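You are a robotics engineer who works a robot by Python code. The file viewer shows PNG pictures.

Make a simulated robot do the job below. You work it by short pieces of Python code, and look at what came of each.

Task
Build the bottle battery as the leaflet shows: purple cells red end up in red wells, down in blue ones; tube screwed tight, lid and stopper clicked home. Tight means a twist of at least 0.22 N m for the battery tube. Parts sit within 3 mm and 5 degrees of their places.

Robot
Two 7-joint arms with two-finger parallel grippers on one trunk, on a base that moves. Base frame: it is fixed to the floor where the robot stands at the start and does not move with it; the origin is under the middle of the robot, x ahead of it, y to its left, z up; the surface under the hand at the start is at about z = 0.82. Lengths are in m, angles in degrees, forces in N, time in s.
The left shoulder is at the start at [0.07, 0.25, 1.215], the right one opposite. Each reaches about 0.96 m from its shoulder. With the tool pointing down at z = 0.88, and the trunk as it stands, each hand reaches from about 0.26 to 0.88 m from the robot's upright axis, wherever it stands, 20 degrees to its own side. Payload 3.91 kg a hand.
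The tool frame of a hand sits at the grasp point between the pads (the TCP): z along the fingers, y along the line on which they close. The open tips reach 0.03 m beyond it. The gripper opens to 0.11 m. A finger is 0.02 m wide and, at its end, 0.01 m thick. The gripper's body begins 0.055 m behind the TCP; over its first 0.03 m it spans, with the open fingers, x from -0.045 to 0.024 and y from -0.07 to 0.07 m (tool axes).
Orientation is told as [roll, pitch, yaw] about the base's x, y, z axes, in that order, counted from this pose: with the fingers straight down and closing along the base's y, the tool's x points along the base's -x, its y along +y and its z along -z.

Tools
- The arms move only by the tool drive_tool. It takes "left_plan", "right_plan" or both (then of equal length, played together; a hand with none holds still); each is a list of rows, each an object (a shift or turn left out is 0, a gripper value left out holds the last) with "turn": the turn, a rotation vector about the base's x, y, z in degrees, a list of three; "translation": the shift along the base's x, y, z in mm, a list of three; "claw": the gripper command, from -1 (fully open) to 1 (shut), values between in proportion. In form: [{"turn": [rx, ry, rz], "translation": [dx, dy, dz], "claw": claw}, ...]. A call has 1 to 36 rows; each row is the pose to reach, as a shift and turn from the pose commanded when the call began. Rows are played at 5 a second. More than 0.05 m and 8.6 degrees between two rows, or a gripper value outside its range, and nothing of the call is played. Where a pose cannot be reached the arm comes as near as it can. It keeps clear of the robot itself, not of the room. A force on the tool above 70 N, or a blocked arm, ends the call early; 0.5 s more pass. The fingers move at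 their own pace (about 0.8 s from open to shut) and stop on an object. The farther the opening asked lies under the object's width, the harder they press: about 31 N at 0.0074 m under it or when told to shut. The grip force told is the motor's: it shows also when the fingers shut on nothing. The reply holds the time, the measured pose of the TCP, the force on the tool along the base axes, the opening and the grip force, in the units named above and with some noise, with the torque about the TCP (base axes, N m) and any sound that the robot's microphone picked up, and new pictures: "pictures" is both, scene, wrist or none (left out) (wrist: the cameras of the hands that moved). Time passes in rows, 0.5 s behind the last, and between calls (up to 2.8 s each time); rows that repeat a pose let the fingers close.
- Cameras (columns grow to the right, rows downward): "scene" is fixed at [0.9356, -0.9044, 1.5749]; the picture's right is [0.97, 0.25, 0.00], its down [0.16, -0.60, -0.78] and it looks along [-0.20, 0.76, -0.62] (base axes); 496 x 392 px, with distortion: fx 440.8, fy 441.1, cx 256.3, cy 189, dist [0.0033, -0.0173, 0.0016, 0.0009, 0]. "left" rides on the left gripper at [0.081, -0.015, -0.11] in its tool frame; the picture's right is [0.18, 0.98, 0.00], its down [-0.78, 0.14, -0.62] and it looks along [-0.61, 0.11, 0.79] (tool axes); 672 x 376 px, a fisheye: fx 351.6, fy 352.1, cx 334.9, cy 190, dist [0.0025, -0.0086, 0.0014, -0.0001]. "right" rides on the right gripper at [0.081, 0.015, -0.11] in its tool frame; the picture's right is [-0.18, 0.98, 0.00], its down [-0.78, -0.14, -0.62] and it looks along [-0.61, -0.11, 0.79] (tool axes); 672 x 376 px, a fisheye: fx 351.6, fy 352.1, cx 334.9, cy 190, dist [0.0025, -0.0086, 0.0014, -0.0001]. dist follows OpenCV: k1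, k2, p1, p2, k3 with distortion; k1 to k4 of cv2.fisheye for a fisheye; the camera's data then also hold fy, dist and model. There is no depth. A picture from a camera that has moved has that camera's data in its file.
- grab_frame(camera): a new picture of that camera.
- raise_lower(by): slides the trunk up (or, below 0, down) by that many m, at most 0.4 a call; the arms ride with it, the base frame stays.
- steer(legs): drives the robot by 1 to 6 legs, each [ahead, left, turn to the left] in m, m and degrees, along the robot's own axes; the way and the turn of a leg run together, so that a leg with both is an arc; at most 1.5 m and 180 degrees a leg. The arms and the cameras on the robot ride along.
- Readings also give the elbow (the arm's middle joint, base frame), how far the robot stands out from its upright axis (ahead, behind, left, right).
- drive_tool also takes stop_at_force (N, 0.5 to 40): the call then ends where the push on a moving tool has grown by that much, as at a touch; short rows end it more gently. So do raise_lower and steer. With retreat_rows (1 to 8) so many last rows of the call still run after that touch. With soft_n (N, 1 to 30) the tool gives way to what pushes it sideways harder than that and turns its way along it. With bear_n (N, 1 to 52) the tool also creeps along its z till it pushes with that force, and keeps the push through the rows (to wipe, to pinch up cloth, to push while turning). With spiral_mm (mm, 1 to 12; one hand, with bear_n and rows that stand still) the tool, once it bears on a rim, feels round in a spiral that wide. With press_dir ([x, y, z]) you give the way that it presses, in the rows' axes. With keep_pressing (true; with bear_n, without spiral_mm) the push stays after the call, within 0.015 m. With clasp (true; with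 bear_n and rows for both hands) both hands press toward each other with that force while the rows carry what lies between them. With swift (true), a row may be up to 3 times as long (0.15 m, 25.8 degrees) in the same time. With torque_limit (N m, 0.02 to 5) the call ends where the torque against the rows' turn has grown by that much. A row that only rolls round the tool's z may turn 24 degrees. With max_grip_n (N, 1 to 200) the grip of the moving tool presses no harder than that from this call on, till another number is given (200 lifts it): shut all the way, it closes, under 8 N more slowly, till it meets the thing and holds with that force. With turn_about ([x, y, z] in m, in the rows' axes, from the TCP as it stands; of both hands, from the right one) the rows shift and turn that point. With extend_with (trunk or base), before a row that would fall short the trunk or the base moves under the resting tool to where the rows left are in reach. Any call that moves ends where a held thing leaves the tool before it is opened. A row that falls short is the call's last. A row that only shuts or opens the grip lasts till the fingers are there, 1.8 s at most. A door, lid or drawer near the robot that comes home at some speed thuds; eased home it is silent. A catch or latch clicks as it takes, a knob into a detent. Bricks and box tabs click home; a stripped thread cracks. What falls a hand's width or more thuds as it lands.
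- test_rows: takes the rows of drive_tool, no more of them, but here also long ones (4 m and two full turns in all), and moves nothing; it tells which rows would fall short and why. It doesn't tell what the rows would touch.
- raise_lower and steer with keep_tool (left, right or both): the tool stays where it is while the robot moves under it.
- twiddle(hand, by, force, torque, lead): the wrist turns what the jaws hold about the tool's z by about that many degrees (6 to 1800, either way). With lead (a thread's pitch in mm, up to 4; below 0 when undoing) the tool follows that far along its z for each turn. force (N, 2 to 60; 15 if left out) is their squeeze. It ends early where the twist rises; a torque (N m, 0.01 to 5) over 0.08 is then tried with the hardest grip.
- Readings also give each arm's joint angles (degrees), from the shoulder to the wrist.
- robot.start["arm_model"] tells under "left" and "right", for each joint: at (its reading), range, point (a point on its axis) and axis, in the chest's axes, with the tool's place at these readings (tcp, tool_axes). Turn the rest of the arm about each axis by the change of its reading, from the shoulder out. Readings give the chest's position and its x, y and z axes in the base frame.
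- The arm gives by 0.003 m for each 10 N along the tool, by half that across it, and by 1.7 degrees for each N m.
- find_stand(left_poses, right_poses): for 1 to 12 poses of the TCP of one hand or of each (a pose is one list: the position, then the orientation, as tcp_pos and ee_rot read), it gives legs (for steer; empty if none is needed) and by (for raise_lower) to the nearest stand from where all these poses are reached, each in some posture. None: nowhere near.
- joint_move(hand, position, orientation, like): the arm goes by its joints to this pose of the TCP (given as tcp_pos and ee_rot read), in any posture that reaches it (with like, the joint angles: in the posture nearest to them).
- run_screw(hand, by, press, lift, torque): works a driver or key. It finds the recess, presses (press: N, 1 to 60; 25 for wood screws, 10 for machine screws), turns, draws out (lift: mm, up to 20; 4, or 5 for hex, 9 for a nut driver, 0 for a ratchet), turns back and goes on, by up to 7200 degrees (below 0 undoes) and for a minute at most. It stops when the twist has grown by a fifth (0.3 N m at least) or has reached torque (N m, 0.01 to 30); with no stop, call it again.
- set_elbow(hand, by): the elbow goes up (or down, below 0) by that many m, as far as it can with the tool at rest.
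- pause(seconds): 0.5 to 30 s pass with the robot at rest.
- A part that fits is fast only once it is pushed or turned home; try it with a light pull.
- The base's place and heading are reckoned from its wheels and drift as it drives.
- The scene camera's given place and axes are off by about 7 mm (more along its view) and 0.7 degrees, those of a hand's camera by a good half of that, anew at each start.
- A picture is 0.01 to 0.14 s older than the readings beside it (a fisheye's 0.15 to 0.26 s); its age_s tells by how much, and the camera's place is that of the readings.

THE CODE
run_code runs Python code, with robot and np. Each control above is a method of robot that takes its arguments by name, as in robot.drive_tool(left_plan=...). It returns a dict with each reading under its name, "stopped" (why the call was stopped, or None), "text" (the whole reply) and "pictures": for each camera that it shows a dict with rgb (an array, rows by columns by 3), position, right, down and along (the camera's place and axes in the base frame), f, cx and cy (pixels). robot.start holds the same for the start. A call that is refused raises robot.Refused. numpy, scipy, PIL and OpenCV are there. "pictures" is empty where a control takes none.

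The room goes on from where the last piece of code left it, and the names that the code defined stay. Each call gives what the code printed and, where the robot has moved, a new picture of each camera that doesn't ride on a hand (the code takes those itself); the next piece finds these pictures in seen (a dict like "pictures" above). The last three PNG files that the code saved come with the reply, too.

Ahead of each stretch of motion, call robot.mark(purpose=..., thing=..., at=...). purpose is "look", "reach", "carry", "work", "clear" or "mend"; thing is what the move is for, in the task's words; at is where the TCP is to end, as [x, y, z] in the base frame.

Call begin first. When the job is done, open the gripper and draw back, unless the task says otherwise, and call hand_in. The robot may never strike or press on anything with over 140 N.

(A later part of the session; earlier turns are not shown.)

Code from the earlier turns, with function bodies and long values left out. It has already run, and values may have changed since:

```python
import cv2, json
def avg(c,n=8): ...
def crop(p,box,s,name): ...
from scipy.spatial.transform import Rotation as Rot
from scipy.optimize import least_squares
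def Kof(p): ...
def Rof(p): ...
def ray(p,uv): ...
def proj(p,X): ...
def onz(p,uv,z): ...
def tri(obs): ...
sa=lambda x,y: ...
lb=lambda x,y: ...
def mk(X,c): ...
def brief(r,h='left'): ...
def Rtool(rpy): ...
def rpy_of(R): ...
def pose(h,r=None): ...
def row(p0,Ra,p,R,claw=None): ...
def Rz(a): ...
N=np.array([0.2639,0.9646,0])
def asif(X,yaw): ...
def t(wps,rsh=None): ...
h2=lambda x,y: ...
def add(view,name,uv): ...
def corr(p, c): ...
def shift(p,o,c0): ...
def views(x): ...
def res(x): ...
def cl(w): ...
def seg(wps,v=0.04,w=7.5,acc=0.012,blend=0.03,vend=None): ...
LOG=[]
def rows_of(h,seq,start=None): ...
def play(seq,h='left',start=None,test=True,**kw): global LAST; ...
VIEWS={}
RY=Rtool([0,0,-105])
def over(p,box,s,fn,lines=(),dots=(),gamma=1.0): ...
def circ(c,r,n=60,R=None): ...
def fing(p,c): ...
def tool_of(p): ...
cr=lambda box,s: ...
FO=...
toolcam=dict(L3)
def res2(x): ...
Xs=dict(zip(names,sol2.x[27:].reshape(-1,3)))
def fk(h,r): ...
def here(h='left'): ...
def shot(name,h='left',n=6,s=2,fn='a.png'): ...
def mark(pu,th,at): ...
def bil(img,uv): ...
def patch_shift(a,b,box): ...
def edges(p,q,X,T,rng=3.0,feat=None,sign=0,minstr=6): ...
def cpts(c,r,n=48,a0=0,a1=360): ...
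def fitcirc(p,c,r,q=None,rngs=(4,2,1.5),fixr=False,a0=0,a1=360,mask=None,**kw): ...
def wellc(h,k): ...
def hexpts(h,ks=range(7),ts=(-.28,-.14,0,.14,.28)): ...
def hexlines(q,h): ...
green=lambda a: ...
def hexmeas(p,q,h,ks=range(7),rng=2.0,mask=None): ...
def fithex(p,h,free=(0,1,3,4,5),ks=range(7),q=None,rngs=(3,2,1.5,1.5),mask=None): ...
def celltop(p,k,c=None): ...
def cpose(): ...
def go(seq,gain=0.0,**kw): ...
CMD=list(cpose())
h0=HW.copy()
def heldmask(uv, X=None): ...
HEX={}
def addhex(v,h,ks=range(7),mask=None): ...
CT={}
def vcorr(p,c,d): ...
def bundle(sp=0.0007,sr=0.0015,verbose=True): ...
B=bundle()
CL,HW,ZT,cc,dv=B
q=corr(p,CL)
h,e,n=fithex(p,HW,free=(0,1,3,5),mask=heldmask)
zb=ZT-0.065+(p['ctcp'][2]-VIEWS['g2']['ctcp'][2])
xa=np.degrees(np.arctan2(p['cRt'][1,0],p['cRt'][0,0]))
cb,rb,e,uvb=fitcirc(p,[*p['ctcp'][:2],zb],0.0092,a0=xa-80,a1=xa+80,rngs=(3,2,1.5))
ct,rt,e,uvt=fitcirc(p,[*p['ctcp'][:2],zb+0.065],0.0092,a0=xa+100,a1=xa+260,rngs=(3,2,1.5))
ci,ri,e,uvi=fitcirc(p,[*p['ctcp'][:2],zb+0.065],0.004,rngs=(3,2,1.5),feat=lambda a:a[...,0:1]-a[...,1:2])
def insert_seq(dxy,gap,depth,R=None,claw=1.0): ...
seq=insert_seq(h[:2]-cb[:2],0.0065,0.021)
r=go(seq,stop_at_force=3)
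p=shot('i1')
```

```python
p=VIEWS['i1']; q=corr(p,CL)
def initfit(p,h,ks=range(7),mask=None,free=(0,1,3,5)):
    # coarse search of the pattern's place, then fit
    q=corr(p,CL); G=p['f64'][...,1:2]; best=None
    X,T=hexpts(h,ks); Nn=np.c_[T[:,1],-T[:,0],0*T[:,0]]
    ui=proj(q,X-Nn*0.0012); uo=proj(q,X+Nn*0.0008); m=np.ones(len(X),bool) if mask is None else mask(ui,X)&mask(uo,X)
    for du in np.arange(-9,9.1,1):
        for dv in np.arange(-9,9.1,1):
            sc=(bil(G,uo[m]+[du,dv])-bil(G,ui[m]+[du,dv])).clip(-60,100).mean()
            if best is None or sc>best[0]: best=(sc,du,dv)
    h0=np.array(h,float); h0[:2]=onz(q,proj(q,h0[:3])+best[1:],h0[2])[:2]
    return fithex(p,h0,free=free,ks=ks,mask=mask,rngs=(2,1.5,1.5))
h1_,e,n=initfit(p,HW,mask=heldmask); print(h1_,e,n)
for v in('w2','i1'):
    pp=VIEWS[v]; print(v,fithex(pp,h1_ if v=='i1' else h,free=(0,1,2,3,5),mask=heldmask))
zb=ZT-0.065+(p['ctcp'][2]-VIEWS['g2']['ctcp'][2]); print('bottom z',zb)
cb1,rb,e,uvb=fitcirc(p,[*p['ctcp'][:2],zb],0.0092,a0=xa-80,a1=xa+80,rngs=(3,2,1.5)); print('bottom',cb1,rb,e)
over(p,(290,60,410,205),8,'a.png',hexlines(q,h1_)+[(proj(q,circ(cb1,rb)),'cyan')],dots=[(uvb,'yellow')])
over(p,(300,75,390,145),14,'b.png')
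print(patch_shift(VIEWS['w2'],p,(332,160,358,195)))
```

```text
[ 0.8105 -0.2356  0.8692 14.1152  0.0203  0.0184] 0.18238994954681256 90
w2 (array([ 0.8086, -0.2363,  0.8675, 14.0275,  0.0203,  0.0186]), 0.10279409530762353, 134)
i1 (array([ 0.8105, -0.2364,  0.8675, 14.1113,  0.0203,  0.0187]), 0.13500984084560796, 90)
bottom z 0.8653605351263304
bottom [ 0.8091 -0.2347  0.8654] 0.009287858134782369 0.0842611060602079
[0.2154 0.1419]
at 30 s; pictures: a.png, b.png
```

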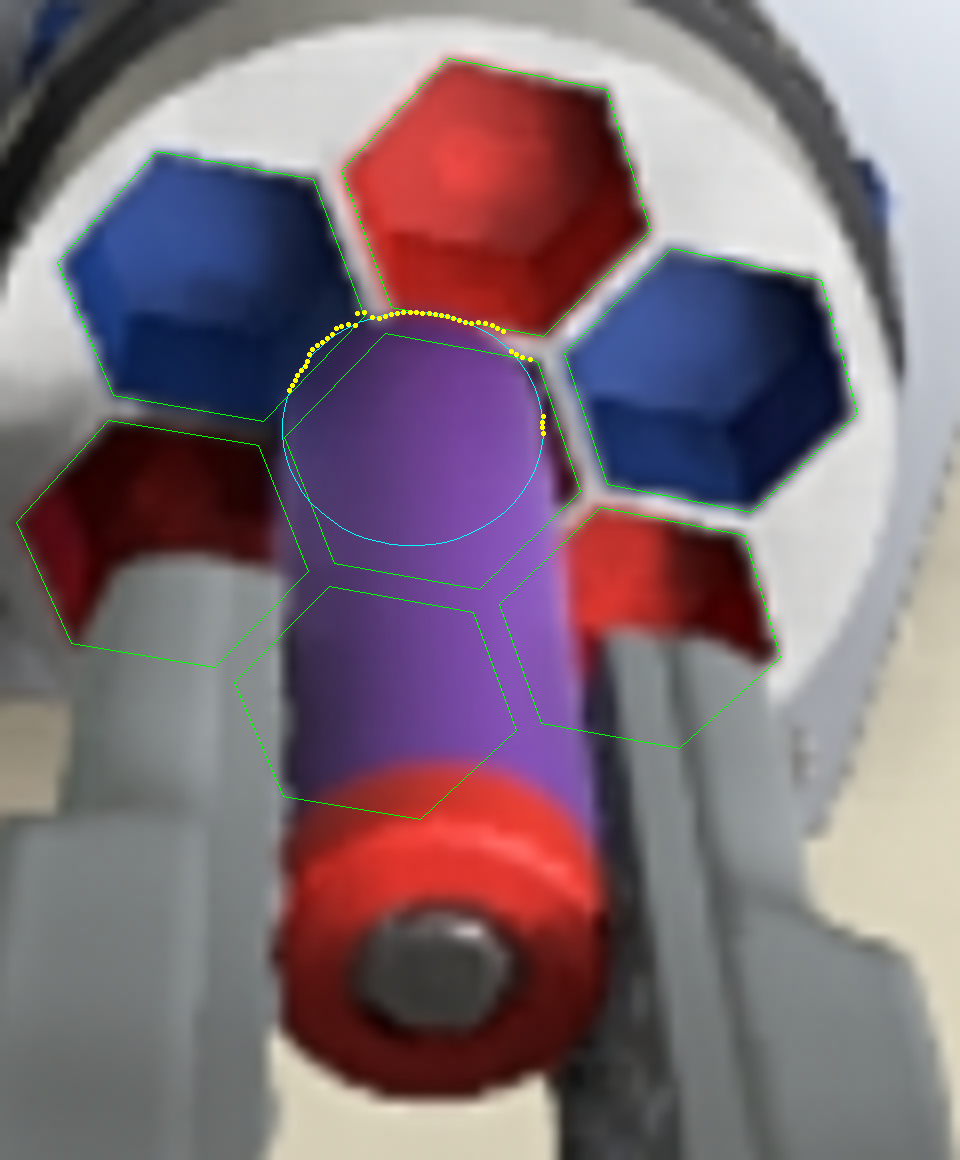

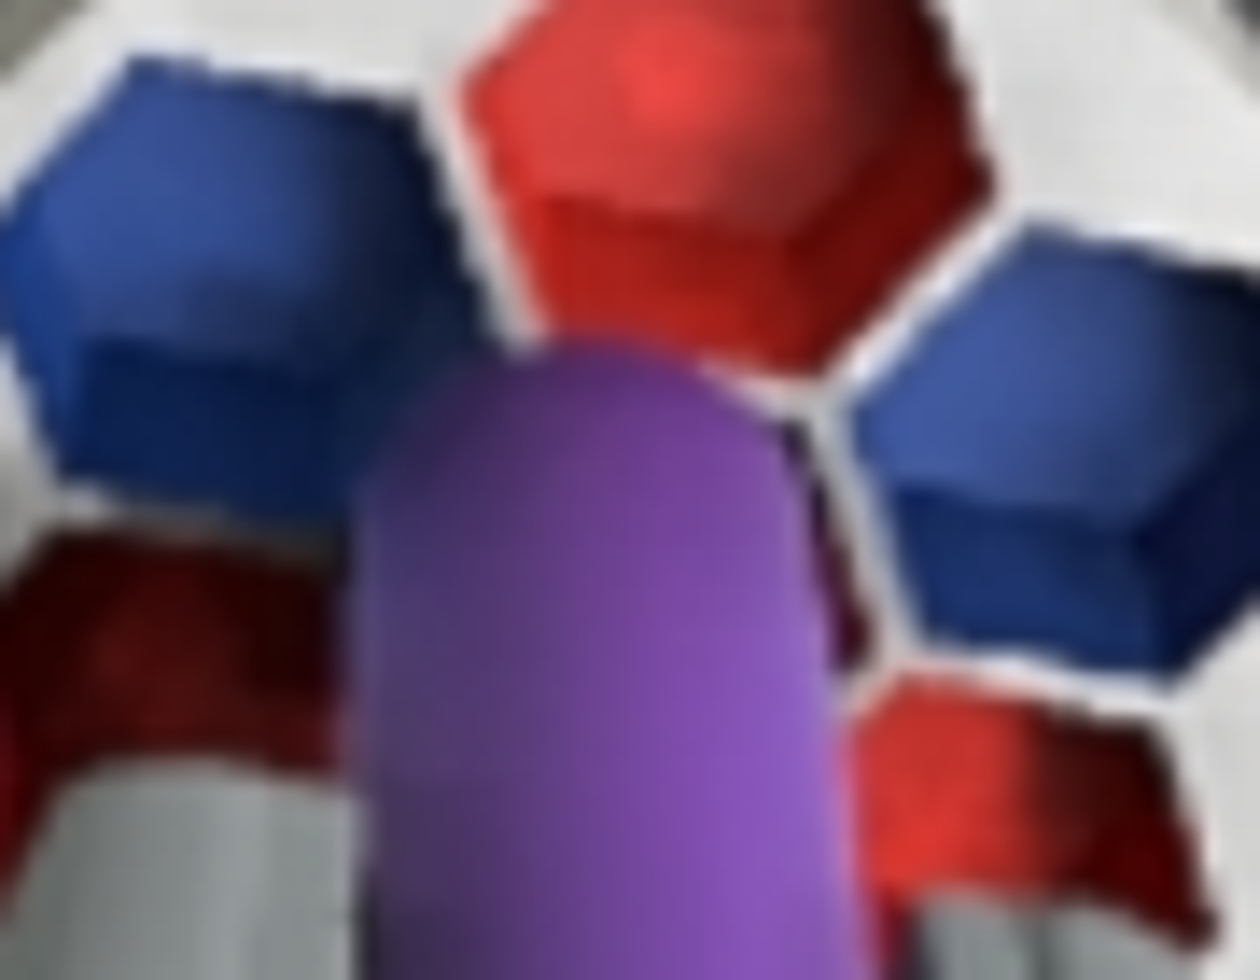

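```python
def dark(p,uv,r=2.5):
    G=p['f64'].mean(2); uv=np.array(uv,float)
    for it in range(5):
        yy,xx=np.mgrid[-r:r+.01:.25,-r:r+.01:.25]; pts_=np.stack([xx+uv[0],yy+uv[1]],-1); val=bil(G[...,None],pts_)[...,0]
        m=(xx**2+yy**2<=r*r); th=(val[m].min()+np.percentile(val[m],80))/2; w=np.clip(th-val,0,None)*m
        uv=uv+np.array([(w*xx).sum(),(w*yy).sum()])/w.sum()
    return uv
SCR={}
for v,l in {'w2':[(571,27),(825,78),(539,251)],'i1':[(580,41),(842,95),(547,272)],'p2':[(965,314),(1089,344),(903,438)],'h1':[(1029,397),(1136,418),(960,503)]}.items():
    for k,uv in enumerate(l):
        p=VIEWS[v]; u=dark(p,h2(*uv),2.5 if v in('w2','i1') else 1.8); SCR[v,k]=u; print(v,k,u.round(2),onz(corr(p,CL),u,0.826))
for rr in LOG[-2:]: print(rr['left_tcp_pos'],rr['right_tcp_pos'],rr['chest position'],rr['chest axes'][2])
r=robot.pause(seconds=0.6); LAST=r; brief(r); print(r['right_tcp_pos'],r['chest position'],r['chest axes'][2])
p=shot('i2',fn=None); q=corr(p,CL)
for k,uv in enumerate([(580,41),(842,95),(547,272)]):
    u=dark(p,h2(*uv),3); u=dark(p,u); SCR['i2',k]=u; print('i2',k,u.round(2),onz(q,u,0.826))
h2_,e,n=initfit(p,HW,mask=heldmask); print(h2_,e,n)
over(p,(300,75,390,145),14,'b.png')
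```

```text
w2 0 [285.03  12.97] [ 0.7795 -0.1852  0.826 ]
w2 1 [411.94  38.87] [ 0.8612 -0.2087  0.826 ]
w2 2 [269.36 125.85] [ 0.7559 -0.2671  0.826 ]
i1 0 [289.21  20.42] [ 0.7811 -0.1855  0.826 ]
i1 1 [420.71  47.39] [ 0.863  -0.2086  0.826 ]
i1 2 [272.7  136.13] [ 0.7577 -0.2673  0.826 ]
p2 0 [482.67 155.07] [ 0.7833 -0.1867  0.826 ]
p2 1 [543.96 170.28] [ 0.8647 -0.2101  0.826 ]
p2 2 [451.93 216.92] [ 0.7604 -0.2683  0.826 ]
h1 0 [514.53 198.11] [ 0.7828 -0.1876  0.826 ]
h1 1 [565.89 208.01] [ 0.8605 -0.2093  0.826 ]
h1 2 [480.16 252.88] [ 0.7595 -0.2705  0.826 ]
[0.8108, -0.2378, 0.9448] [0.3562, -0.5731, 1.1725] [0.0401, -0.1907, 1.2977] [0.0038, -0.0019, 1.0]
[0.8092, -0.2357, 0.9337] [0.3563, -0.573, 1.1723] [0.0403, -0.1908, 1.2984] [0.0037, -0.0018, 1.0]
t 30.6 stop None | left [0.8093, -0.2357, 0.9338] [0.0, 0.1, -104.9] F [-0.3, -0.5, -0.2] M [0.02, 0.04, 0.0] open 0.0177 grip 30.9 q [69.9, 27.2, -78.4, 60.3, 73.4, -82.9, -51.5] elb [0.5717, 0.0491, 1.1786]
   >> stops so far: 1
[0.3563, -0.573, 1.1726] [0.0405, -0.1909, 1.2984] [0.0038, -0.0019, 1.0]
i2 cam-derived [ 0.809  -0.2356  0.9353] [  -0.1    -0.14 -104.98] reading [ 0.8093 -0.2357  0.9338]
i2 0 [287.78  20.36] [ 0.7806 -0.1852  0.826 ]
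i2 1 [419.21  47.64] [ 0.8624 -0.2087  0.826 ]
i2 2 [271.98 136.25] [ 0.7575 -0.2672  0.826 ]
[ 0.8101 -0.2356  0.8692 14.1237  0.0203  0.0184] 0.17238960753525306 93
at 31 s; pictures: scene, b.png
```

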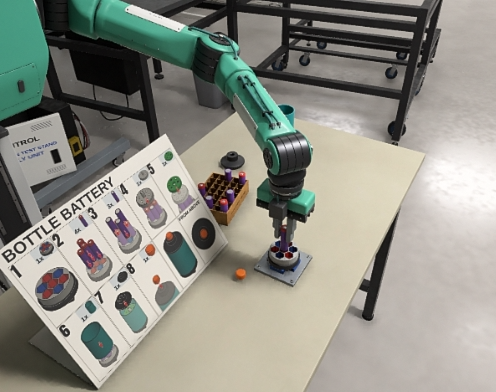

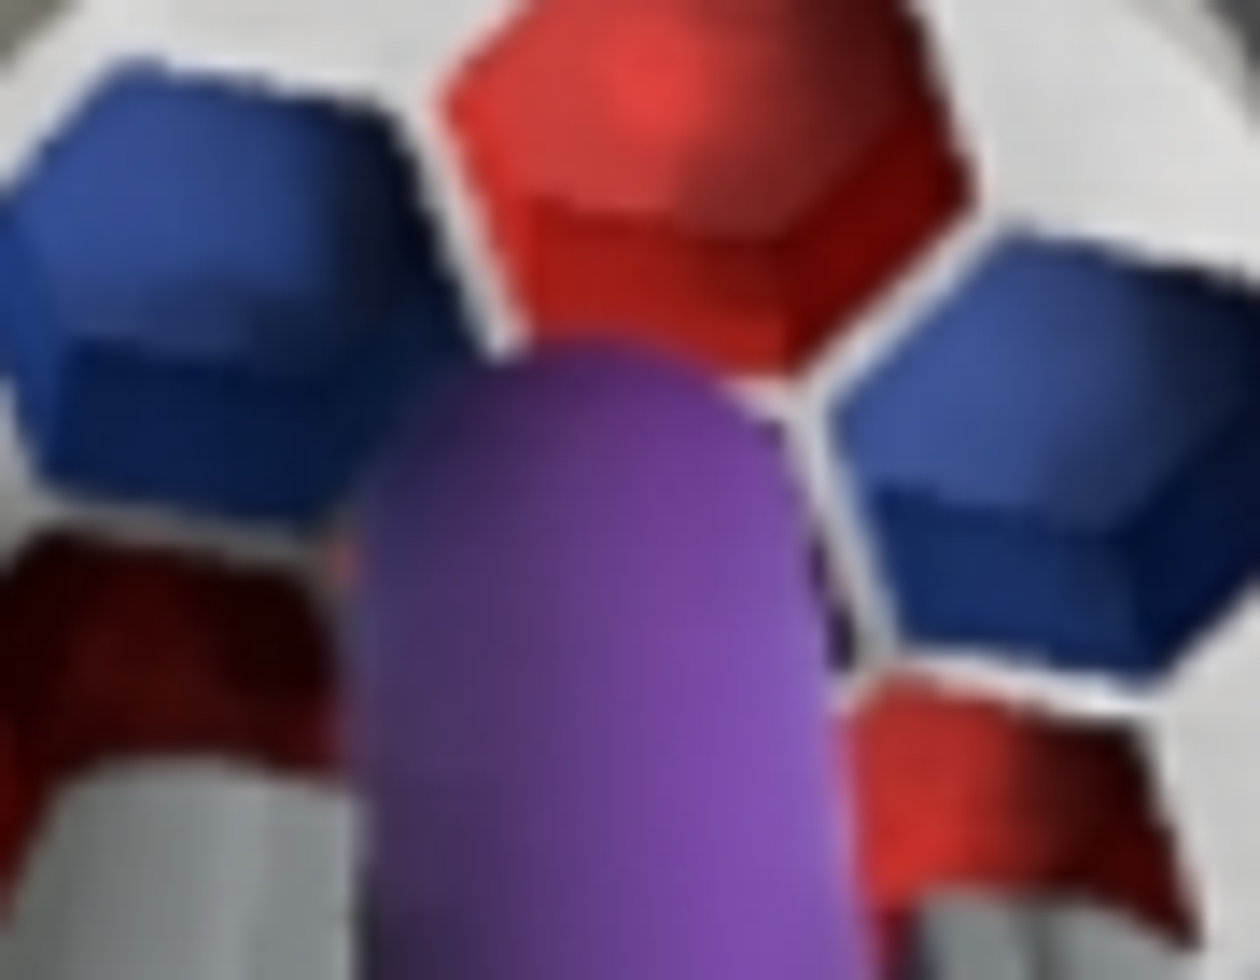

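```python
p=VIEWS['i2']; q=corr(p,CL)
h2_,e,n=fithex(p,h2_,free=(0,1,2,3,5),mask=heldmask); print(h2_,e,n)
cbz=h2_[2]+0.0003
cb2,rb,e,uvb=fitcirc(p,[0.8095,-0.2335,cbz],0.0091,a0=xa-80,a1=xa+80,rngs=(2,1.5),feat=lambda a:a[...,2:3]-a[...,1:2]); print(cb2,rb,e)
# the same rim as seen before against a plain ground
pw=VIEWS['w2']; zt_=p['ctcp'][2]-cbz
cbw,rbw,e,_=fitcirc(pw,[0.8113,-0.2372,pw['ctcp'][2]-zt_],0.0091,a0=xa-80,a1=xa+80,rngs=(3,2,1.5)); tb=pw['cRt'].T@(cbw-pw['ctcp']); print('tool',tb,rbw,'now',p['ctcp']+p['cRt']@tb)
cbn=p['ctcp']+p['cRt']@tb
d=h2_[:2]-cbn[:2]; print('shift',d)
a=CMD[0].copy(); dd=np.array([*d,0])
seq=[(a+dd*.5+[0,0,.0012],CMD[1],1.0),(a+dd+[0,0,.0012],CMD[1],1.0)]+[(a+dd-[0,0,z],CMD[1],1.0) for z in(0,.0015,.0035,.007,.011,.014,.016,.0177,.0194,.021)]
mark('mend','purple cell, red end up',seq[-1][0]+[0,0,.003])
r=go(seq,stop_at_force=3)
p=shot('i3')
```

```text
[ 0.81   -0.2363  0.8677 14.0533  0.0203  0.0186] 0.13542486057607456 93
[ 0.8098 -0.2329  0.868 ] 0.008543387225147032 0.053471331576600625
tool [0.0025 0.0002 0.0673] 0.009233337649606725 now [ 0.8097 -0.2334  0.868 ]
shift [ 0.0004 -0.0029]
12 rows; err mm [-1.  -0.4  4.2]
t 33.3 stop stopped in row 11 (left hand): the force on the tool changed by as much as was asked; the commanded pose now lies on the row's line, as far along as the tool got | left [0.8081, -0.239, 0.9185] [-0.1, 0.1, -104.9] F [-0.8, 0.9, 0.2] M [-0.01, 0.0, -0.01] open 0.0177 grip 30.8 q [68.8, 26.1, -78.4, 58.4, 72.7, -81.6, -52.2] elb [0.5647, 0.0442, 1.1716]
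   >> left joints allow a turn about the tool's z of: [120.0, -230.0]
   >> stops so far: 1
   >> stopped in row 11 (left hand): the force on the tool changed by as much as was asked; the commanded pose now lies on the row's line, as far along as the tool got
i3 cam-derived [ 0.8086 -0.2398  0.9189] [  -0.11   -0.06 -105.05] reading [ 0.8081 -0.239   0.9185]
at 33 s; pictures: scene, a.png
```

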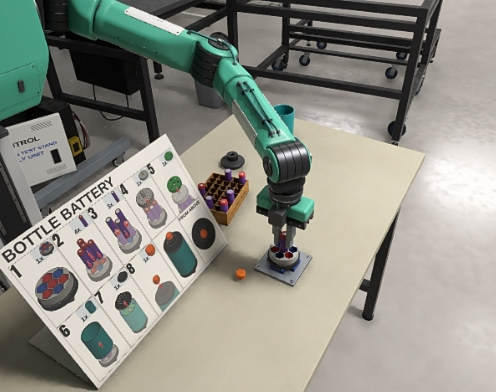

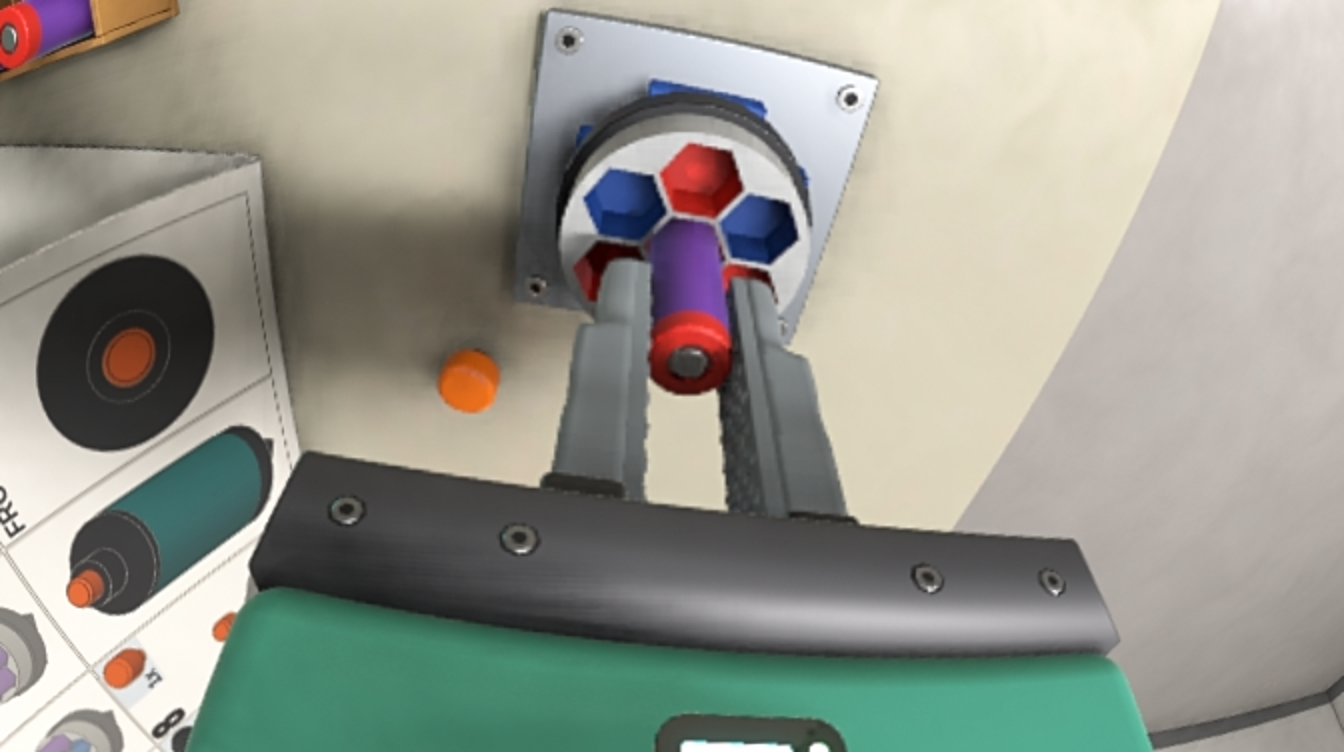

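```python
p=VIEWS['i3']
h3,e,n=initfit(p,h2_,mask=heldmask); print(h3,e,n,'cell',p['ctcp']+p['cRt']@tb)
addhex('i2',h2_,mask=heldmask); addhex('i3',h3,mask=heldmask)
for k,uv in enumerate([(568,40),(850,98),(536,287)]):
    u=dark(p,h2(*uv),3); SCR['i3',k]=dark(p,u)
for k in list(SCR):
    if k[0] in('i1','h1'): del SCR[k]
for k,uv in enumerate([(482.5,155.3),(544,170.3),(451.9,217)]): SCR['p2',k]=dark(VIEWS['p2'],uv,1.8)
pw=VIEWS['w2']; q=corr(pw,CL)
_,_,_,uvb=fitcirc(pw,cbw,0.0092,a0=xa-80,a1=xa+80,rngs=(1.5,))
_,_,_,uvt=fitcirc(pw,ct,0.0087,a0=xa+125,a1=xa+235,rngs=(1.5,))
ubt=proj(q,ci)
def bundle(sp=0.0008,sr=0.0015,verbose=True):
    vs=sorted(set(HEX)|{v for v,k in CT}|{v for v,k in SCR}); cs=sorted({k for v,k in CT}); m=16+7+5
    def un(x): return x[:6],x[6:12],x[12:15],x[15],x[16:23],x[23:28],x[m:m+2*len(cs)].reshape(-1,2),x[m+2*len(cs):].reshape(-1,6)
    def f(x):
        c,h,fz,zt,sc,hc,cc,d=un(x); Q={v:vcorr(VIEWS[v],c,d[i]) for i,v in enumerate(vs)}; e=[]; D=dict(zip(vs,d))
        for v,(ks,uv,nn,ok) in HEX.items(): e.append(((proj(Q[v],hexpts(h,ks)[0])-uv)*nn).sum(1)[ok]/0.8)
        for (v,k),uv in CT.items(): e.append((proj(Q[v],[*cc[cs.index(k)],zt])-uv)/0.35)
        for (v,k),uv in SCR.items(): e.append((proj(Q[v],[*sc[2*k:2*k+2],sc[6]])-uv)/0.5)
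        tc=corr(toolcam,c); dz,dw,dy=fz
        e+=[(proj(tc,np.array(X)+[np.sign(X[0])*dw,np.sign(X[1])*dy,dz])-uv)/0.7 for X,uv in FO]
        hx,hy,hz,hr,hl=hc
        Y=onz(tc,uvb,hz-0.0004); e.append((np.hypot(Y[:,0]-hx,Y[:,1]-hy)-hr)/0.0006)
        e.append((proj(tc,[hx,hy,hz-hl])-ubt)/1.0)
        B_=lambda v:VIEWS[v]['ctcp']+D[v][:3]+Rot.from_rotvec(D[v][3:]).as_matrix()@VIEWS[v]['cRt']@[hx,hy,hz]
        e.append(np.r_[(B_('i2')[2]-h[2]-.0003)/.0005,(B_('i3')[:2]-h[:2])/.0003,(B_('g2')[2]+hl-zt)/.0004,(hl-.065)/.0005,(hr-.0092)/.0003,(hy)/.0006])
        e+=[fz/[.001,.001,.0005],c/np.r_[[.003]*3,[.005]*3],(d/np.r_[[sp]*3,[sr]*3]).ravel()]
        return np.concatenate(e)
    x0=np.r_[CL,HW,0,0,0,ZT,.7805,-.1855,.862,-.2087,.757,-.267,.826,.002,0,.069,.0092,.065,np.concatenate([Xs[k][:2] for k in cs]),np.zeros(6*len(vs))]
    xs=np.full(len(x0),.001); xs[9]=1
    s=least_squares(f,x0,loss='soft_l1',x_scale=xs); c,h,fz,zt,sc,hc,cc,d=un(s.x); sd=np.sqrt(np.diag(np.linalg.inv(s.jac.T@s.jac)))
    if verbose:
        print('mount',c,'+-',sd[:6]); print('holder',h,'+-',sd[6:12]); print('fz',fz,'zt',zt,'+-',sd[15]); print('screws',sc); print('held',hc)
        for k,x in zip(cs,cc): print(k,x)
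        for v,x in zip(vs,d): print(v,(x[:3]*1000).round(1),np.degrees(x[3:]).round(2))
        print(s.fun[-(6*len(vs)+9+7):-(6*len(vs)+9)].round(1))
    return c.copy(),h.copy(),zt,dict(zip(cs,cc)),dict(zip(vs,d)),sc.copy(),hc.copy()
B=bundle()
```

```text
[ 0.8095 -0.2368  0.8677 14.1554  0.0203  0.0186] 0.1404073204830638 86 cell [ 0.8093 -0.2375  0.8516]
i2 [ 0.81   -0.2363  0.8677 14.0689  0.0203  0.0186] 0.132 93
i3 [ 0.8095 -0.2368  0.8677 14.115   0.0202  0.0186] 0.111 85
mount [-0.0032 -0.0029 -0.0052  0.0009  0.0018 -0.0007] +- [0.0005 0.0008 0.0014 0.0028 0.0025 0.0021]
holder [ 0.8095 -0.2363  0.8678 14.048   0.0204  0.0184] +- [0.0006 0.0009 0.0016 0.171  0.0001 0.0001]
fz [ 0.0001 -0.0006  0.0003] zt 0.888063095569891 +- 0.0018616960646948434
screws [ 0.7808 -0.1846  0.8612 -0.2079  0.7579 -0.2652  0.8298]
held [0.0029 0.0001 0.0672 0.0091 0.0644]
cA_red [ 0.5597 -0.0833]
cD_neg [ 0.6404 -0.0926]
cF_neg [ 0.608  -0.0074]
cG_red [ 0.6482 -0.0112]
g2 [ 0.4 -0.  -0.4] [ 0. -0.  0.]
g3 [ 0.1 -1.1 -1.1] [0.04 0.07 0.01]
h1 [0.  0.4 0.4] [-0.03 -0.03  0.03]
i2 [-0.6 -0.2 -0. ] [-0.   -0.02 -0.02]
i3 [0.  0.5 0.3] [0.01 0.01 0.01]
p2 [-0.9  0.4  0.8] [-0.04 -0.01 -0.03]
w2 [ 0.8 -0.3 -0.1] [ 0.01 -0.02 -0.  ]
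[-0.1 -0.3 -0.7  0.4 -1.2 -0.3  0.2]
at 33 s; pictures: none, as the robot has not moved
```

```python
CL,HW,ZT,cc,dv,SCW,HC=B
off=np.mean([cc[k]-Xs[k][:2] for k in('cF_neg','cG_red')],0)
for k in cc: Xs[k]=np.array([*cc[k],ZT])
gx=(Xs['cG_red']-Xs['cF_neg'])/2; gy=np.array([-gx[1],gx[0],0])
gy=(Xs['cG_red']-Xs['cD_neg'])/4
Xs['cC_red']=Xs['cD_neg']-2*gy; Xs['cB_neg']=Xs['cC_red']-2*gx
print(gx,gy,Xs['cC_red'],Xs['cB_neg'],Xs['cB_neg']@N)
def to_cell(k,zg,R=RY,wopen=0.028,rel=0.026,via=(),zup=0.968,name='purple cell, red end up',purpose='reach'):
    a=CMD[0].copy(); Ra=CMD[1]; c=Xs[k]; g=np.array([c[0],c[1],zg])
    if R is not RY:   # leaning hand: keep the pad's centre line on the cell's axis near the tips
        g=np.array([c[0],c[1],zg-0.022])-R[:,2]*0.022
    up=np.array([a[0],a[1],max(zup,a[2]+0.02)])
    mark('clear',name,up)
    r=go([(a,Ra,cl(rel))]+[(a+[0,0,.003],Ra,cl(rel))],test=False) if False else None
    seq=[(a,Ra,cl(rel))]+seg([(a,Ra,cl(rel)),(up,Ra,cl(rel))]+[(v[0],v[1],cl(wopen)) for v in via]+[([g[0],g[1],0.968],R,cl(wopen)),(g,R,cl(wopen))],v=0.035,acc=0.006,blend=[0,.014]+[.04]*len(via)+[.035,0])
    seq+=[seq[-1]]*1
    mark(purpose,name,g)
    return go(seq)
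def cell_in_tool(p,k):
    c,r_,e=celltop(p,k); t=p['cRt'].T@(c-p['ctcp']); print(k,'at',c,round(r_,4),round(e,2),'in tool',(t*1000).round(2)); return c,t
r=to_cell('cG_red',0.897)
p=shot('G0'); c,t=cell_in_tool(p,'cG_red')
over(p,(280,110,420,230),8,'b.png',[(proj(corr(p,CL),circ(c,0.0045)),'cyan'),(proj(corr(p,CL),circ(c,0.0091)),'cyan')])
```

```text
[ 0.0201 -0.0019  0.    ] [0.0019 0.0204 0.    ] [ 0.6365 -0.1333  0.8881] [ 0.5963 -0.1295  0.8881] 0.03246010429146816
19 rows; err mm [0.4 2.  0.1]
t 37.6 stop None | left [0.6486, -0.0092, 0.8971] [-0.2, 0.3, -104.9] F [0.2, -0.4, -0.1] M [0.0, 0.0, 0.01] open 0.027 grip 0.1 q [54.9, 65.0, -78.5, 104.6, 70.2, -74.2, -42.9] elb [0.4623, 0.2968, 1.1974]
   >> left joints allow a turn about the tool's z of: [130.0, -220.0]
   >> stops so far: 1
  C err mm [0.3 1.3 0.3] deg [0.28 0.12 0.02]
G0 cam-derived [ 0.6484 -0.0099  0.8973] [  -0.19    0.24 -104.98] reading [ 0.6486 -0.0092  0.8971]
cG_red at [ 0.6484 -0.0101  0.8881] 0.0037 0.15 in tool [-0.29  0.03  9.24]
at 38 s; pictures: scene, a.png, b.png
```

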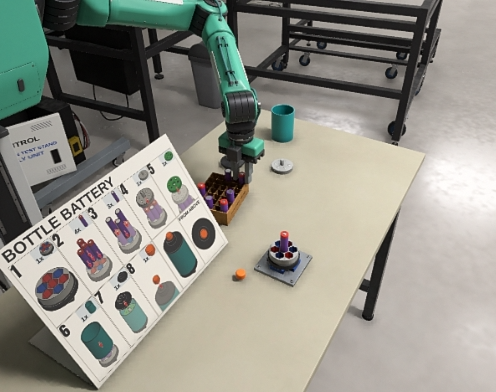

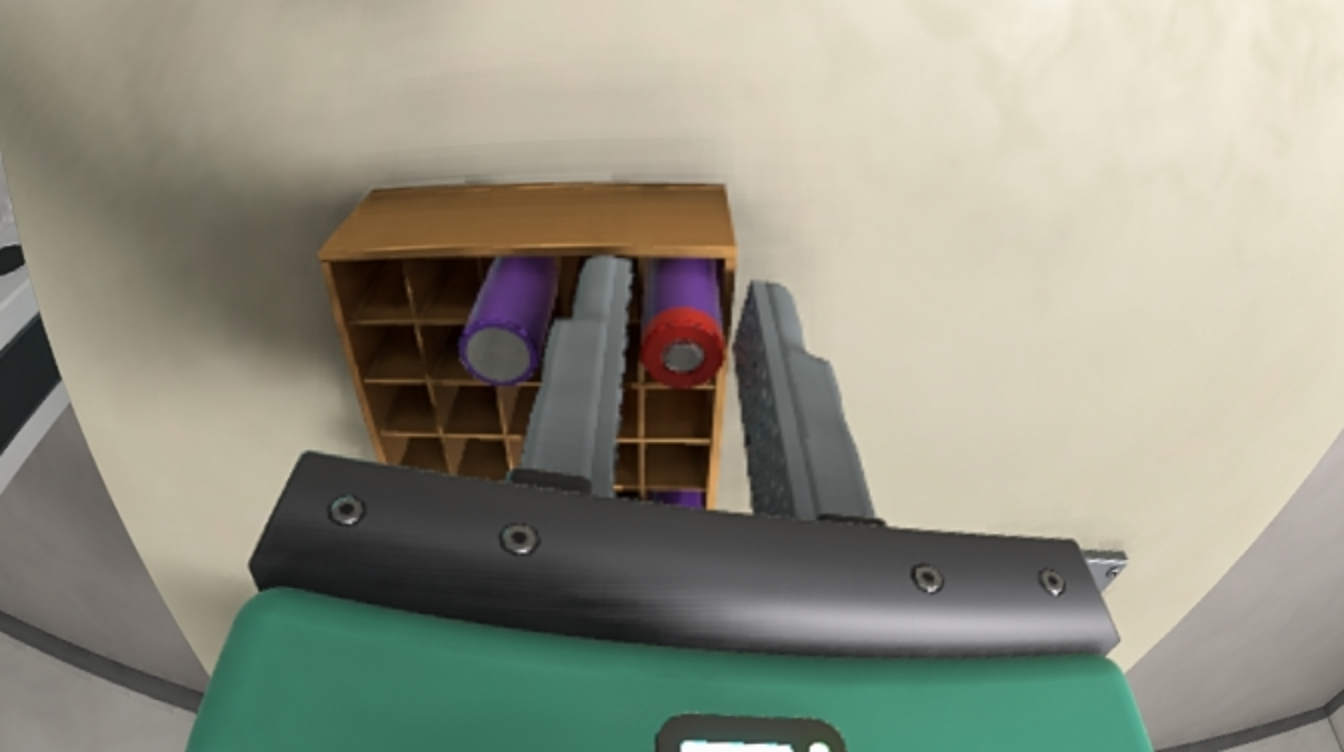

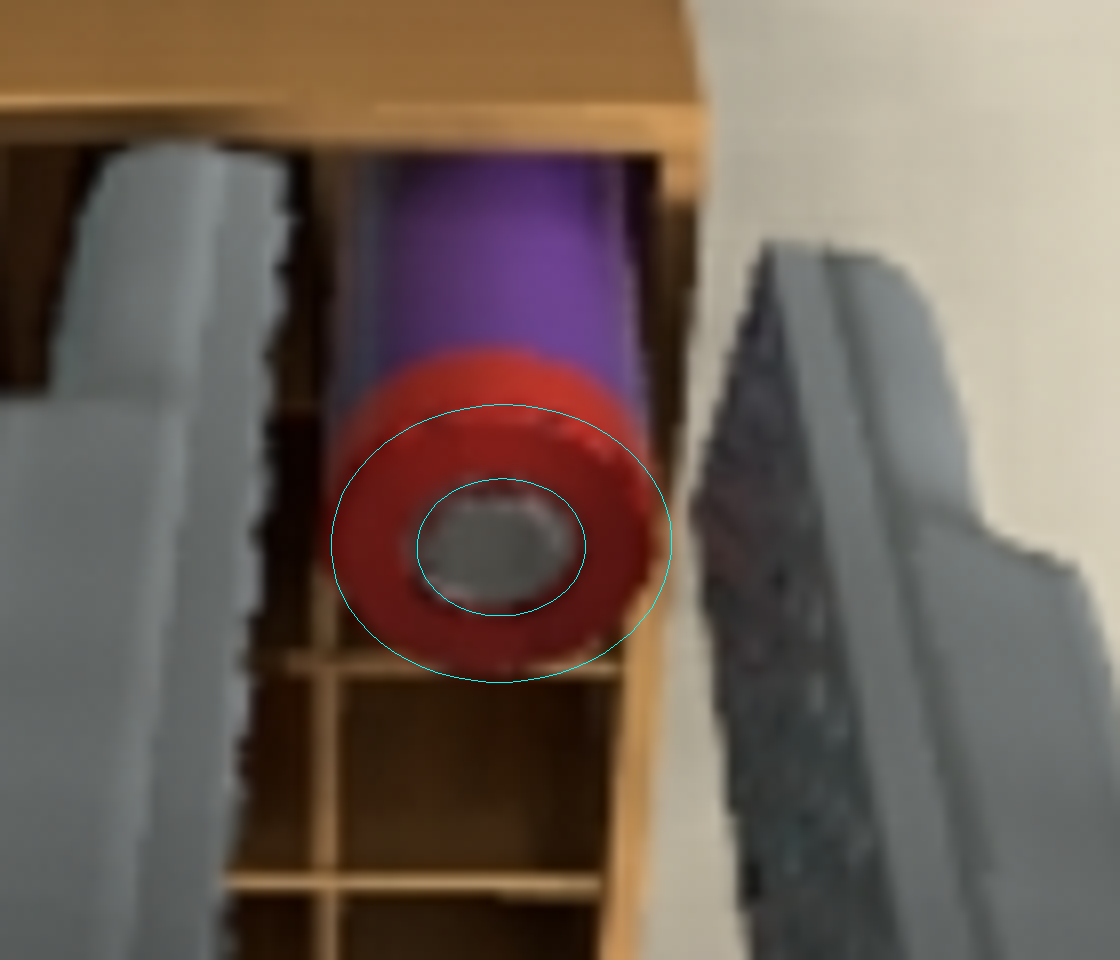

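```python
CLEN=0.0644
def carry_cell(k,Rend,dcorr=(0,0,0),gap=0.006,via=(),name='purple cell, red end up',out=0.0006,still=3,ztr=0.926):
    """close, draw out, carry to hover over well k"""
    global TB
    a=CMD[0]+np.array(dcorr); Ra=CMD[1]; m=cpose()
    bot=np.array([*(m[0]+dcorr+m[1]@TOFF)[:2],ZT-CLEN]); TB=m[1].T@(bot-m[0]-dcorr); print('bottom in tool',TB)
    w=wellc(HW,k); o=(w-HW[:3]); o/=np.linalg.norm(o)
    tcp=lambda b,R:b-R@TB
    seq=([(a,Ra,None)] if np.linalg.norm(dcorr)>2e-4 else [])+[(a,Ra,1.0)]
    seq+=[(a+[0,0,z],Ra,1.0) for z in(.002,.006,.012,.019,.027,.036)]
    b0=a+[0,0,.036]; dz=ztr-(ZT-CLEN)
    wp=[(b0,Ra,1.0),(a+[0,0,dz],Ra,1.0)]+[(v[0],v[1],1.0) for v in via]+[(tcp(np.array([*(w+o*.003)[:2],ztr+.002]),Rend),Rend,1.0),(tcp(w+o*out+[0,0,gap],Rend),Rend,1.0)]
    s2=seg([(b0-[0,0,.0068],Ra,1.0)]+wp[1:],v=0.035,acc=0.006,blend=[0,.035]+[.04]*len(via)+[.014,0])
    s2=[x for x in s2 if not(np.linalg.norm(x[0][:2]-a[:2])<1e-3 and x[0][2]<b0[2]+.004)]
    seq+=s2+[s2[-1]]*still
    mark('carry',name,seq[-1][0])
    if len(seq)>36:
        go(seq[:len(seq)-len(s2)-still]); return go(seq[len(seq)-len(s2)-still:])
    return go(seq)
TOFF=np.array([t[0],0.0001,t[2]])
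r=carry_cell(1,RY)
p=shot('G1')
```

```text
bottom in tool [-0.0006  0.0003  0.0736]
26 rows; err mm [-0.2  1.1 -1.2]
t 43.1 stop None | left [0.8149, -0.2144, 0.9463] [-0.1, 0.0, -105.1] F [-0.2, -0.3, 0.3] M [-0.01, 0.0, -0.02] open 0.0171 grip 30.6 q [70.2, 29.6, -77.2, 61.5, 73.5, -84.1, -52.9] elb [0.5696, 0.0646, 1.1827]
   >> left joints allow a turn about the tool's z of: [120.0, -230.0]
   >> stops so far: 1
  C err mm [1.1 0.6 0.5] deg [-0.02  0.03 -0.05]
G1 cam-derived [ 0.8162 -0.215   0.9479] [  -0.02   -0.03 -105.05] reading [ 0.8149 -0.2144  0.9463]
at 43 s; pictures: scene, a.png
```

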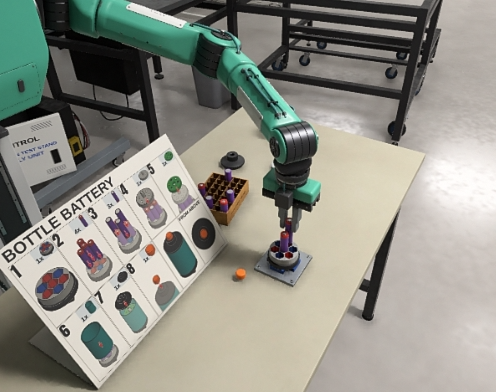

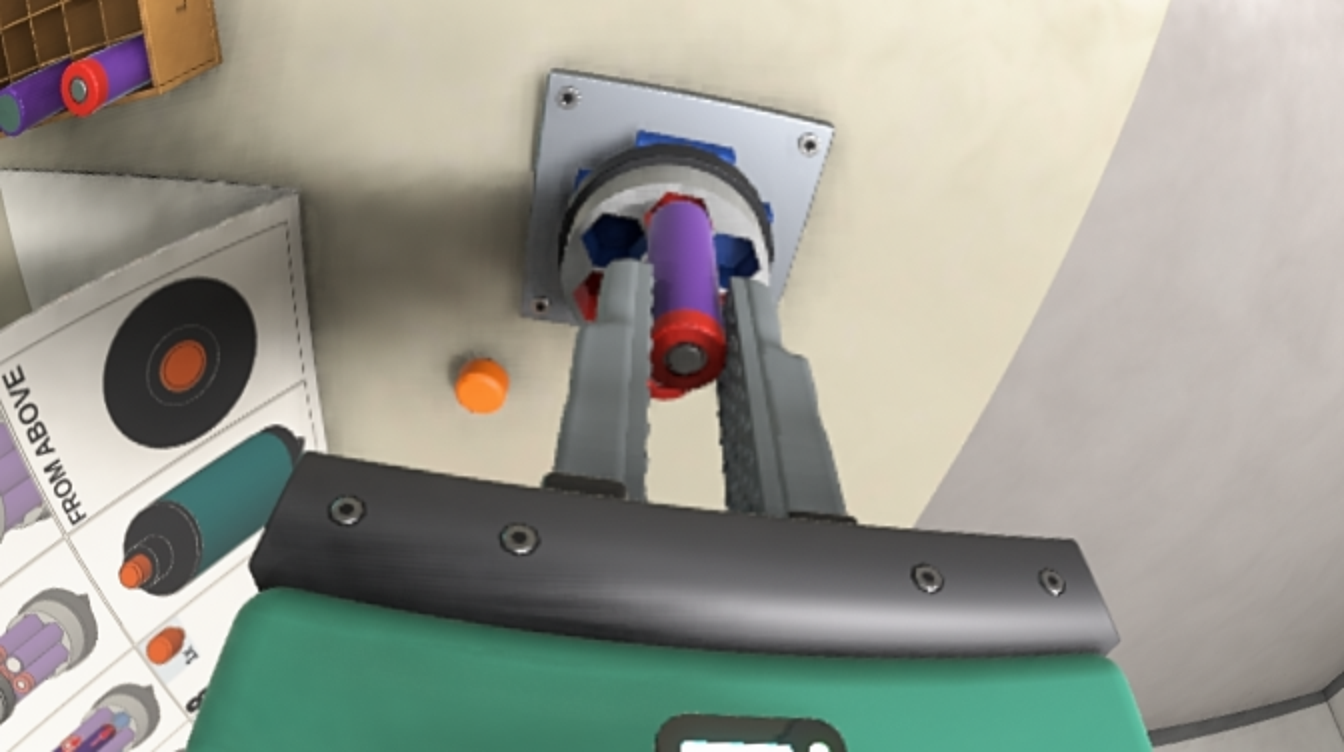

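```python
def occl(p,q,placed,held=True):
    """image mask of what hides the holder's top: placed cells, held cell, fingers"""
    M=np.zeros((376*4,672*4),np.uint8)
    def hull(uv): cv2.fillConvexPoly(M,cv2.convexHull(np.round((np.array(uv)+.5)*4).astype(np.int32)),255)
    for k in placed:
        w=wellc(HW,k); hull(np.r_[proj(q,circ(w,.0101)),proj(q,circ(w+[0,0,.049],.0105))])
    tc=corr(toolcam,CL)
    if held: hull(np.r_[proj(tc,circ(TB,.0103)),proj(tc,circ(TB-[0,0,CLEN],.0103))])
    w=p['open']/2
    for s in(-1,1):
        hull(proj(tc,[[x,s*y,z] for x in(-.011,.011) for y in(w-.001,w+.0115) for z in(.0305,-.05)])); hull(proj(tc,[[x,s*y,z] for x in(-.011,.011) for y in(w-.001,w+.018) for z in(.011,-.05)]))
    return lambda uv,X=None: M[np.clip(((uv[:,1]+.5)*4).astype(int),0,376*4-1),np.clip(((uv[:,0]+.5)*4).astype(int),0,672*4-1)]==0
def screws(p,q,ks=(0,1,2,3)):
    S=[np.array([*SCW[2*k:2*k+2],SCW[6]]) for k in range(3)]; S.append(S[1]+S[2]-S[0]); out={}
    for k in ks:
        uv=proj(q,S[k])
        if not(6<uv[0]<665 and 6<uv[1]<240): continue
        u=dark(p,uv,3.5); u=dark(p,u,2.5); out[k]=(u,((onz(q,u,SCW[6])-S[k])[:2]*1000).round(1))
    return out
def aim(p,k,placed,see=True,arc=75,fn='b.png',feat=None):
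    global TB
    q=corr(p,CL); mk_=occl(p,q,placed); ks=[j for j in range(7) if j not in placed]
    h,e,n=fithex(p,HW,free=(0,1),ks=ks,mask=mk_,rngs=(3.5,2,1.5,1.5)); print('holder',h[:2],'d',((h-HW)[:2]*1000).round(1),round(e,2),n)
    print('screws',{k_:v[1].tolist() for k_,v in screws(p,q).items()})
    b=p['ctcp']+p['cRt']@TB; xa=np.degrees(np.arctan2(p['cRt'][1,0],p['cRt'][0,0])); dots=[]
    if see:
        cb,rb,e,uvb=fitcirc(p,b-[0,0,-.0004],0.0091,a0=xa-arc,a1=xa+arc,rngs=(3,2,1.5),fixr=True,feat=feat); cb[2]-=.0004
        print('bottom',cb,round(e,2),len(uvb),'tool',(p['cRt'].T@(cb-p['ctcp'])*1000).round(1),'was',(TB*1000).round(1)); b=cb; dots=[(uvb,'yellow')]
    d=wellc(h,k)-b; print('shift mm',(d*1000).round(2))
    c0=proj(q,HW[:3]).astype(int)
    over(p,(c0[0]-65,min(c0[1]-60,80),c0[0]+65,205),8,fn,hexlines(q,h)+[(proj(q,circ(b,.0091)),'cyan'),(proj(q,circ(b+[0,0,CLEN],.0091)),'cyan')],dots=dots,gamma=.7)
    return d,h,b
d,h,b=aim(VIEWS['G1'],1,[6])
```

```text
holder [ 0.8098 -0.2365] d [ 0.4 -0.1] 0.09 46
screws {0: [0.5, -0.1], 1: [0.6, 0.1], 2: [0.3, -0.3], 3: [-8.0, 2.9]}
bottom [ 0.8158 -0.2137  0.8743] 0.15 55 tool [ 1.2 -0.7 73.6] was [-0.6  0.3 73.6]
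shift mm [-0.35 -3.21 -6.49]
at 43 s; pictures: b.png
```

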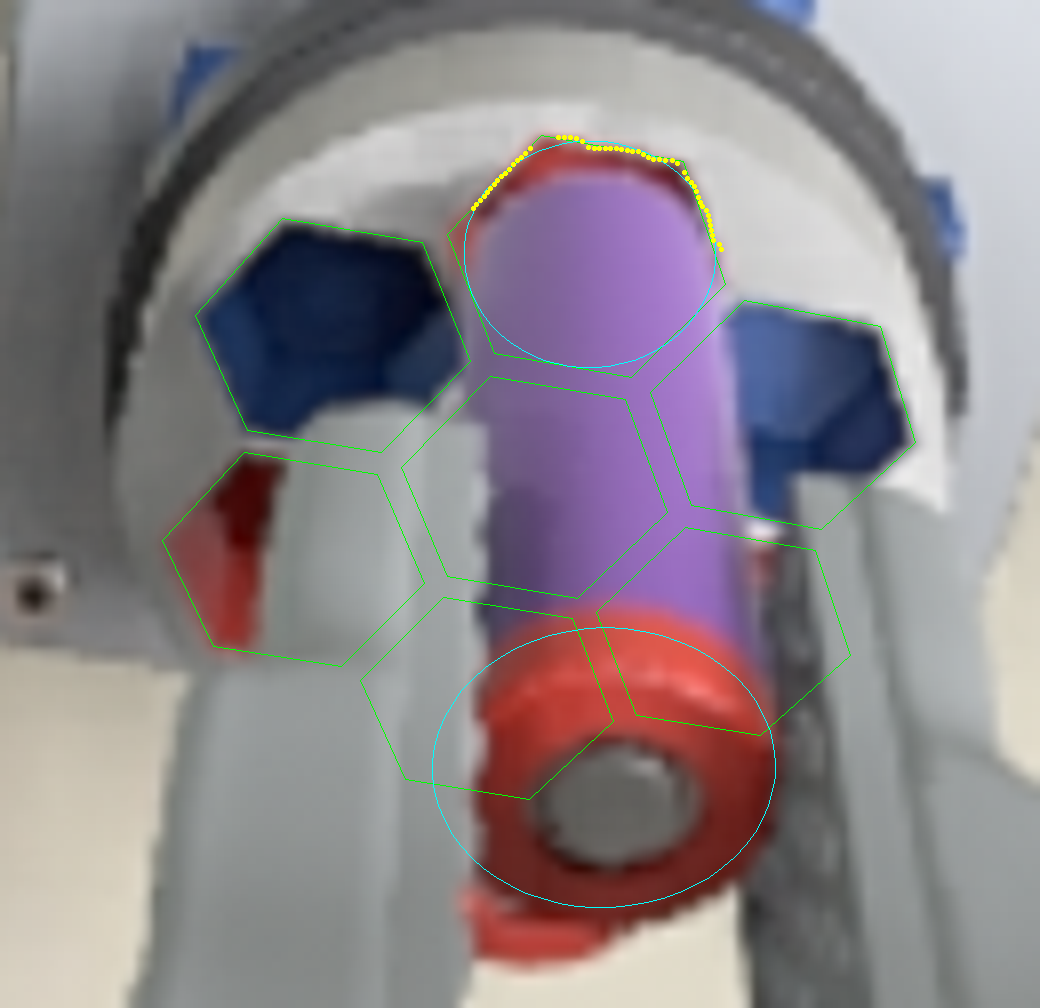

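```python
purple=lambda a:a[...,2:3]-a[...,1:2]
d,h,b=aim(VIEWS['G1'],1,[6],feat=purple,arc=70)
p=VIEWS['G1']; q=corr(p,CL)
ci,ri,e,_=fitcirc(p,b+[0,0,CLEN],0.004,rngs=(3,2,1.5),feat=lambda a:a[...,0:1]-a[...,1:2]); print('button',ci,ri,e,(p['cRt'].T@(ci-p['ctcp'])*1000).round(1))
```

```text
holder [ 0.8098 -0.2365] d [ 0.4 -0.1] 0.09 46
screws {0: [0.5, -0.1], 1: [0.6, 0.1], 2: [0.3, -0.3], 3: [-8.0, 2.9]}
bottom [ 0.8158 -0.216   0.8743] 0.04 60 tool [-1.  -0.1 73.6] was [-0.6  0.3 73.6]
shift mm [-0.42 -0.89 -6.49]
button [ 0.8161 -0.2158  0.9387] 0.004590705682433673 0.0672142622226736 [-0.9  0.2  9.2]
at 43 s; pictures: b.png
```

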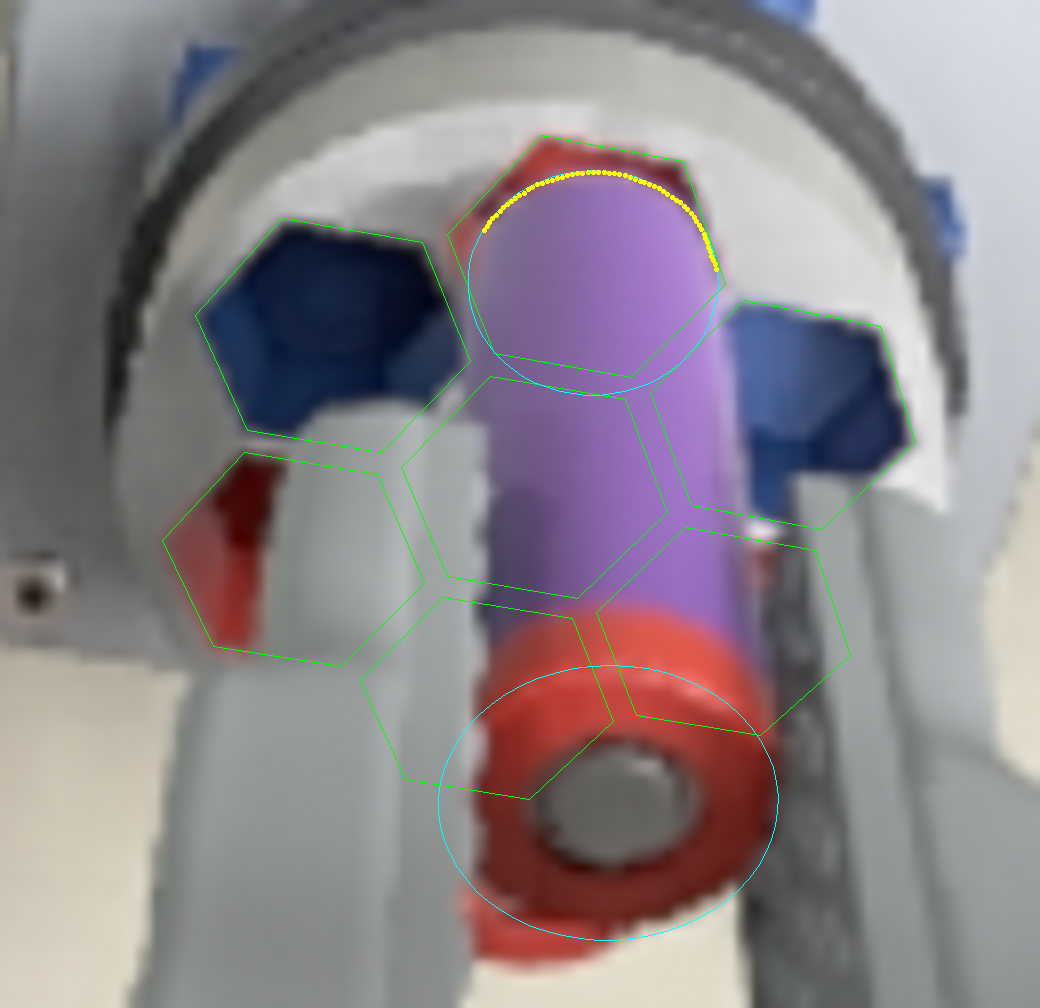

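```python
def insert(d,depth=0.0185,name='purple cell, red end up',f=3):
    z0=cpose()[0][2]
    seq=insert_seq(d[:2],-d[2],depth); mark('carry',name,seq[-1][0]+[0,0,.002])
    r=go(seq,stop_at_force=f); print('depth reached mm',round((z0-cpose()[0][2]+d[2])*1000,1)); return r
r=insert(d); p=shot('G2')
```

```text
11 rows; err mm [0.4 2.  1.5]
t 45.9 stop stopped in row 11 (left hand): the force on the tool changed by as much as was asked; the commanded pose now lies on the row's line, as far along as the tool got | left [0.8151, -0.2144, 0.924] [-0.1, 0.0, -105.1] F [-1.0, -0.2, 0.5] M [-0.03, -0.01, 0.03] open 0.0171 grip 30.5 q [68.6, 28.6, -77.3, 59.7, 72.7, -82.2, -53.7] elb [0.5669, 0.0583, 1.1736]
   >> left joints allow a turn about the tool's z of: [120.0, -230.0]
   >> stops so far: 1
   >> stopped in row 11 (left hand): the force on the tool changed by as much as was asked; the commanded pose now lies on the row's line, as far along as the tool got
depth reached mm 16.6
G2 cam-derived [ 0.8151 -0.2156  0.9249] [   0.      0.02 -105.1 ] reading [ 0.8151 -0.2144  0.924 ]
at 46 s; pictures: scene, a.png
```

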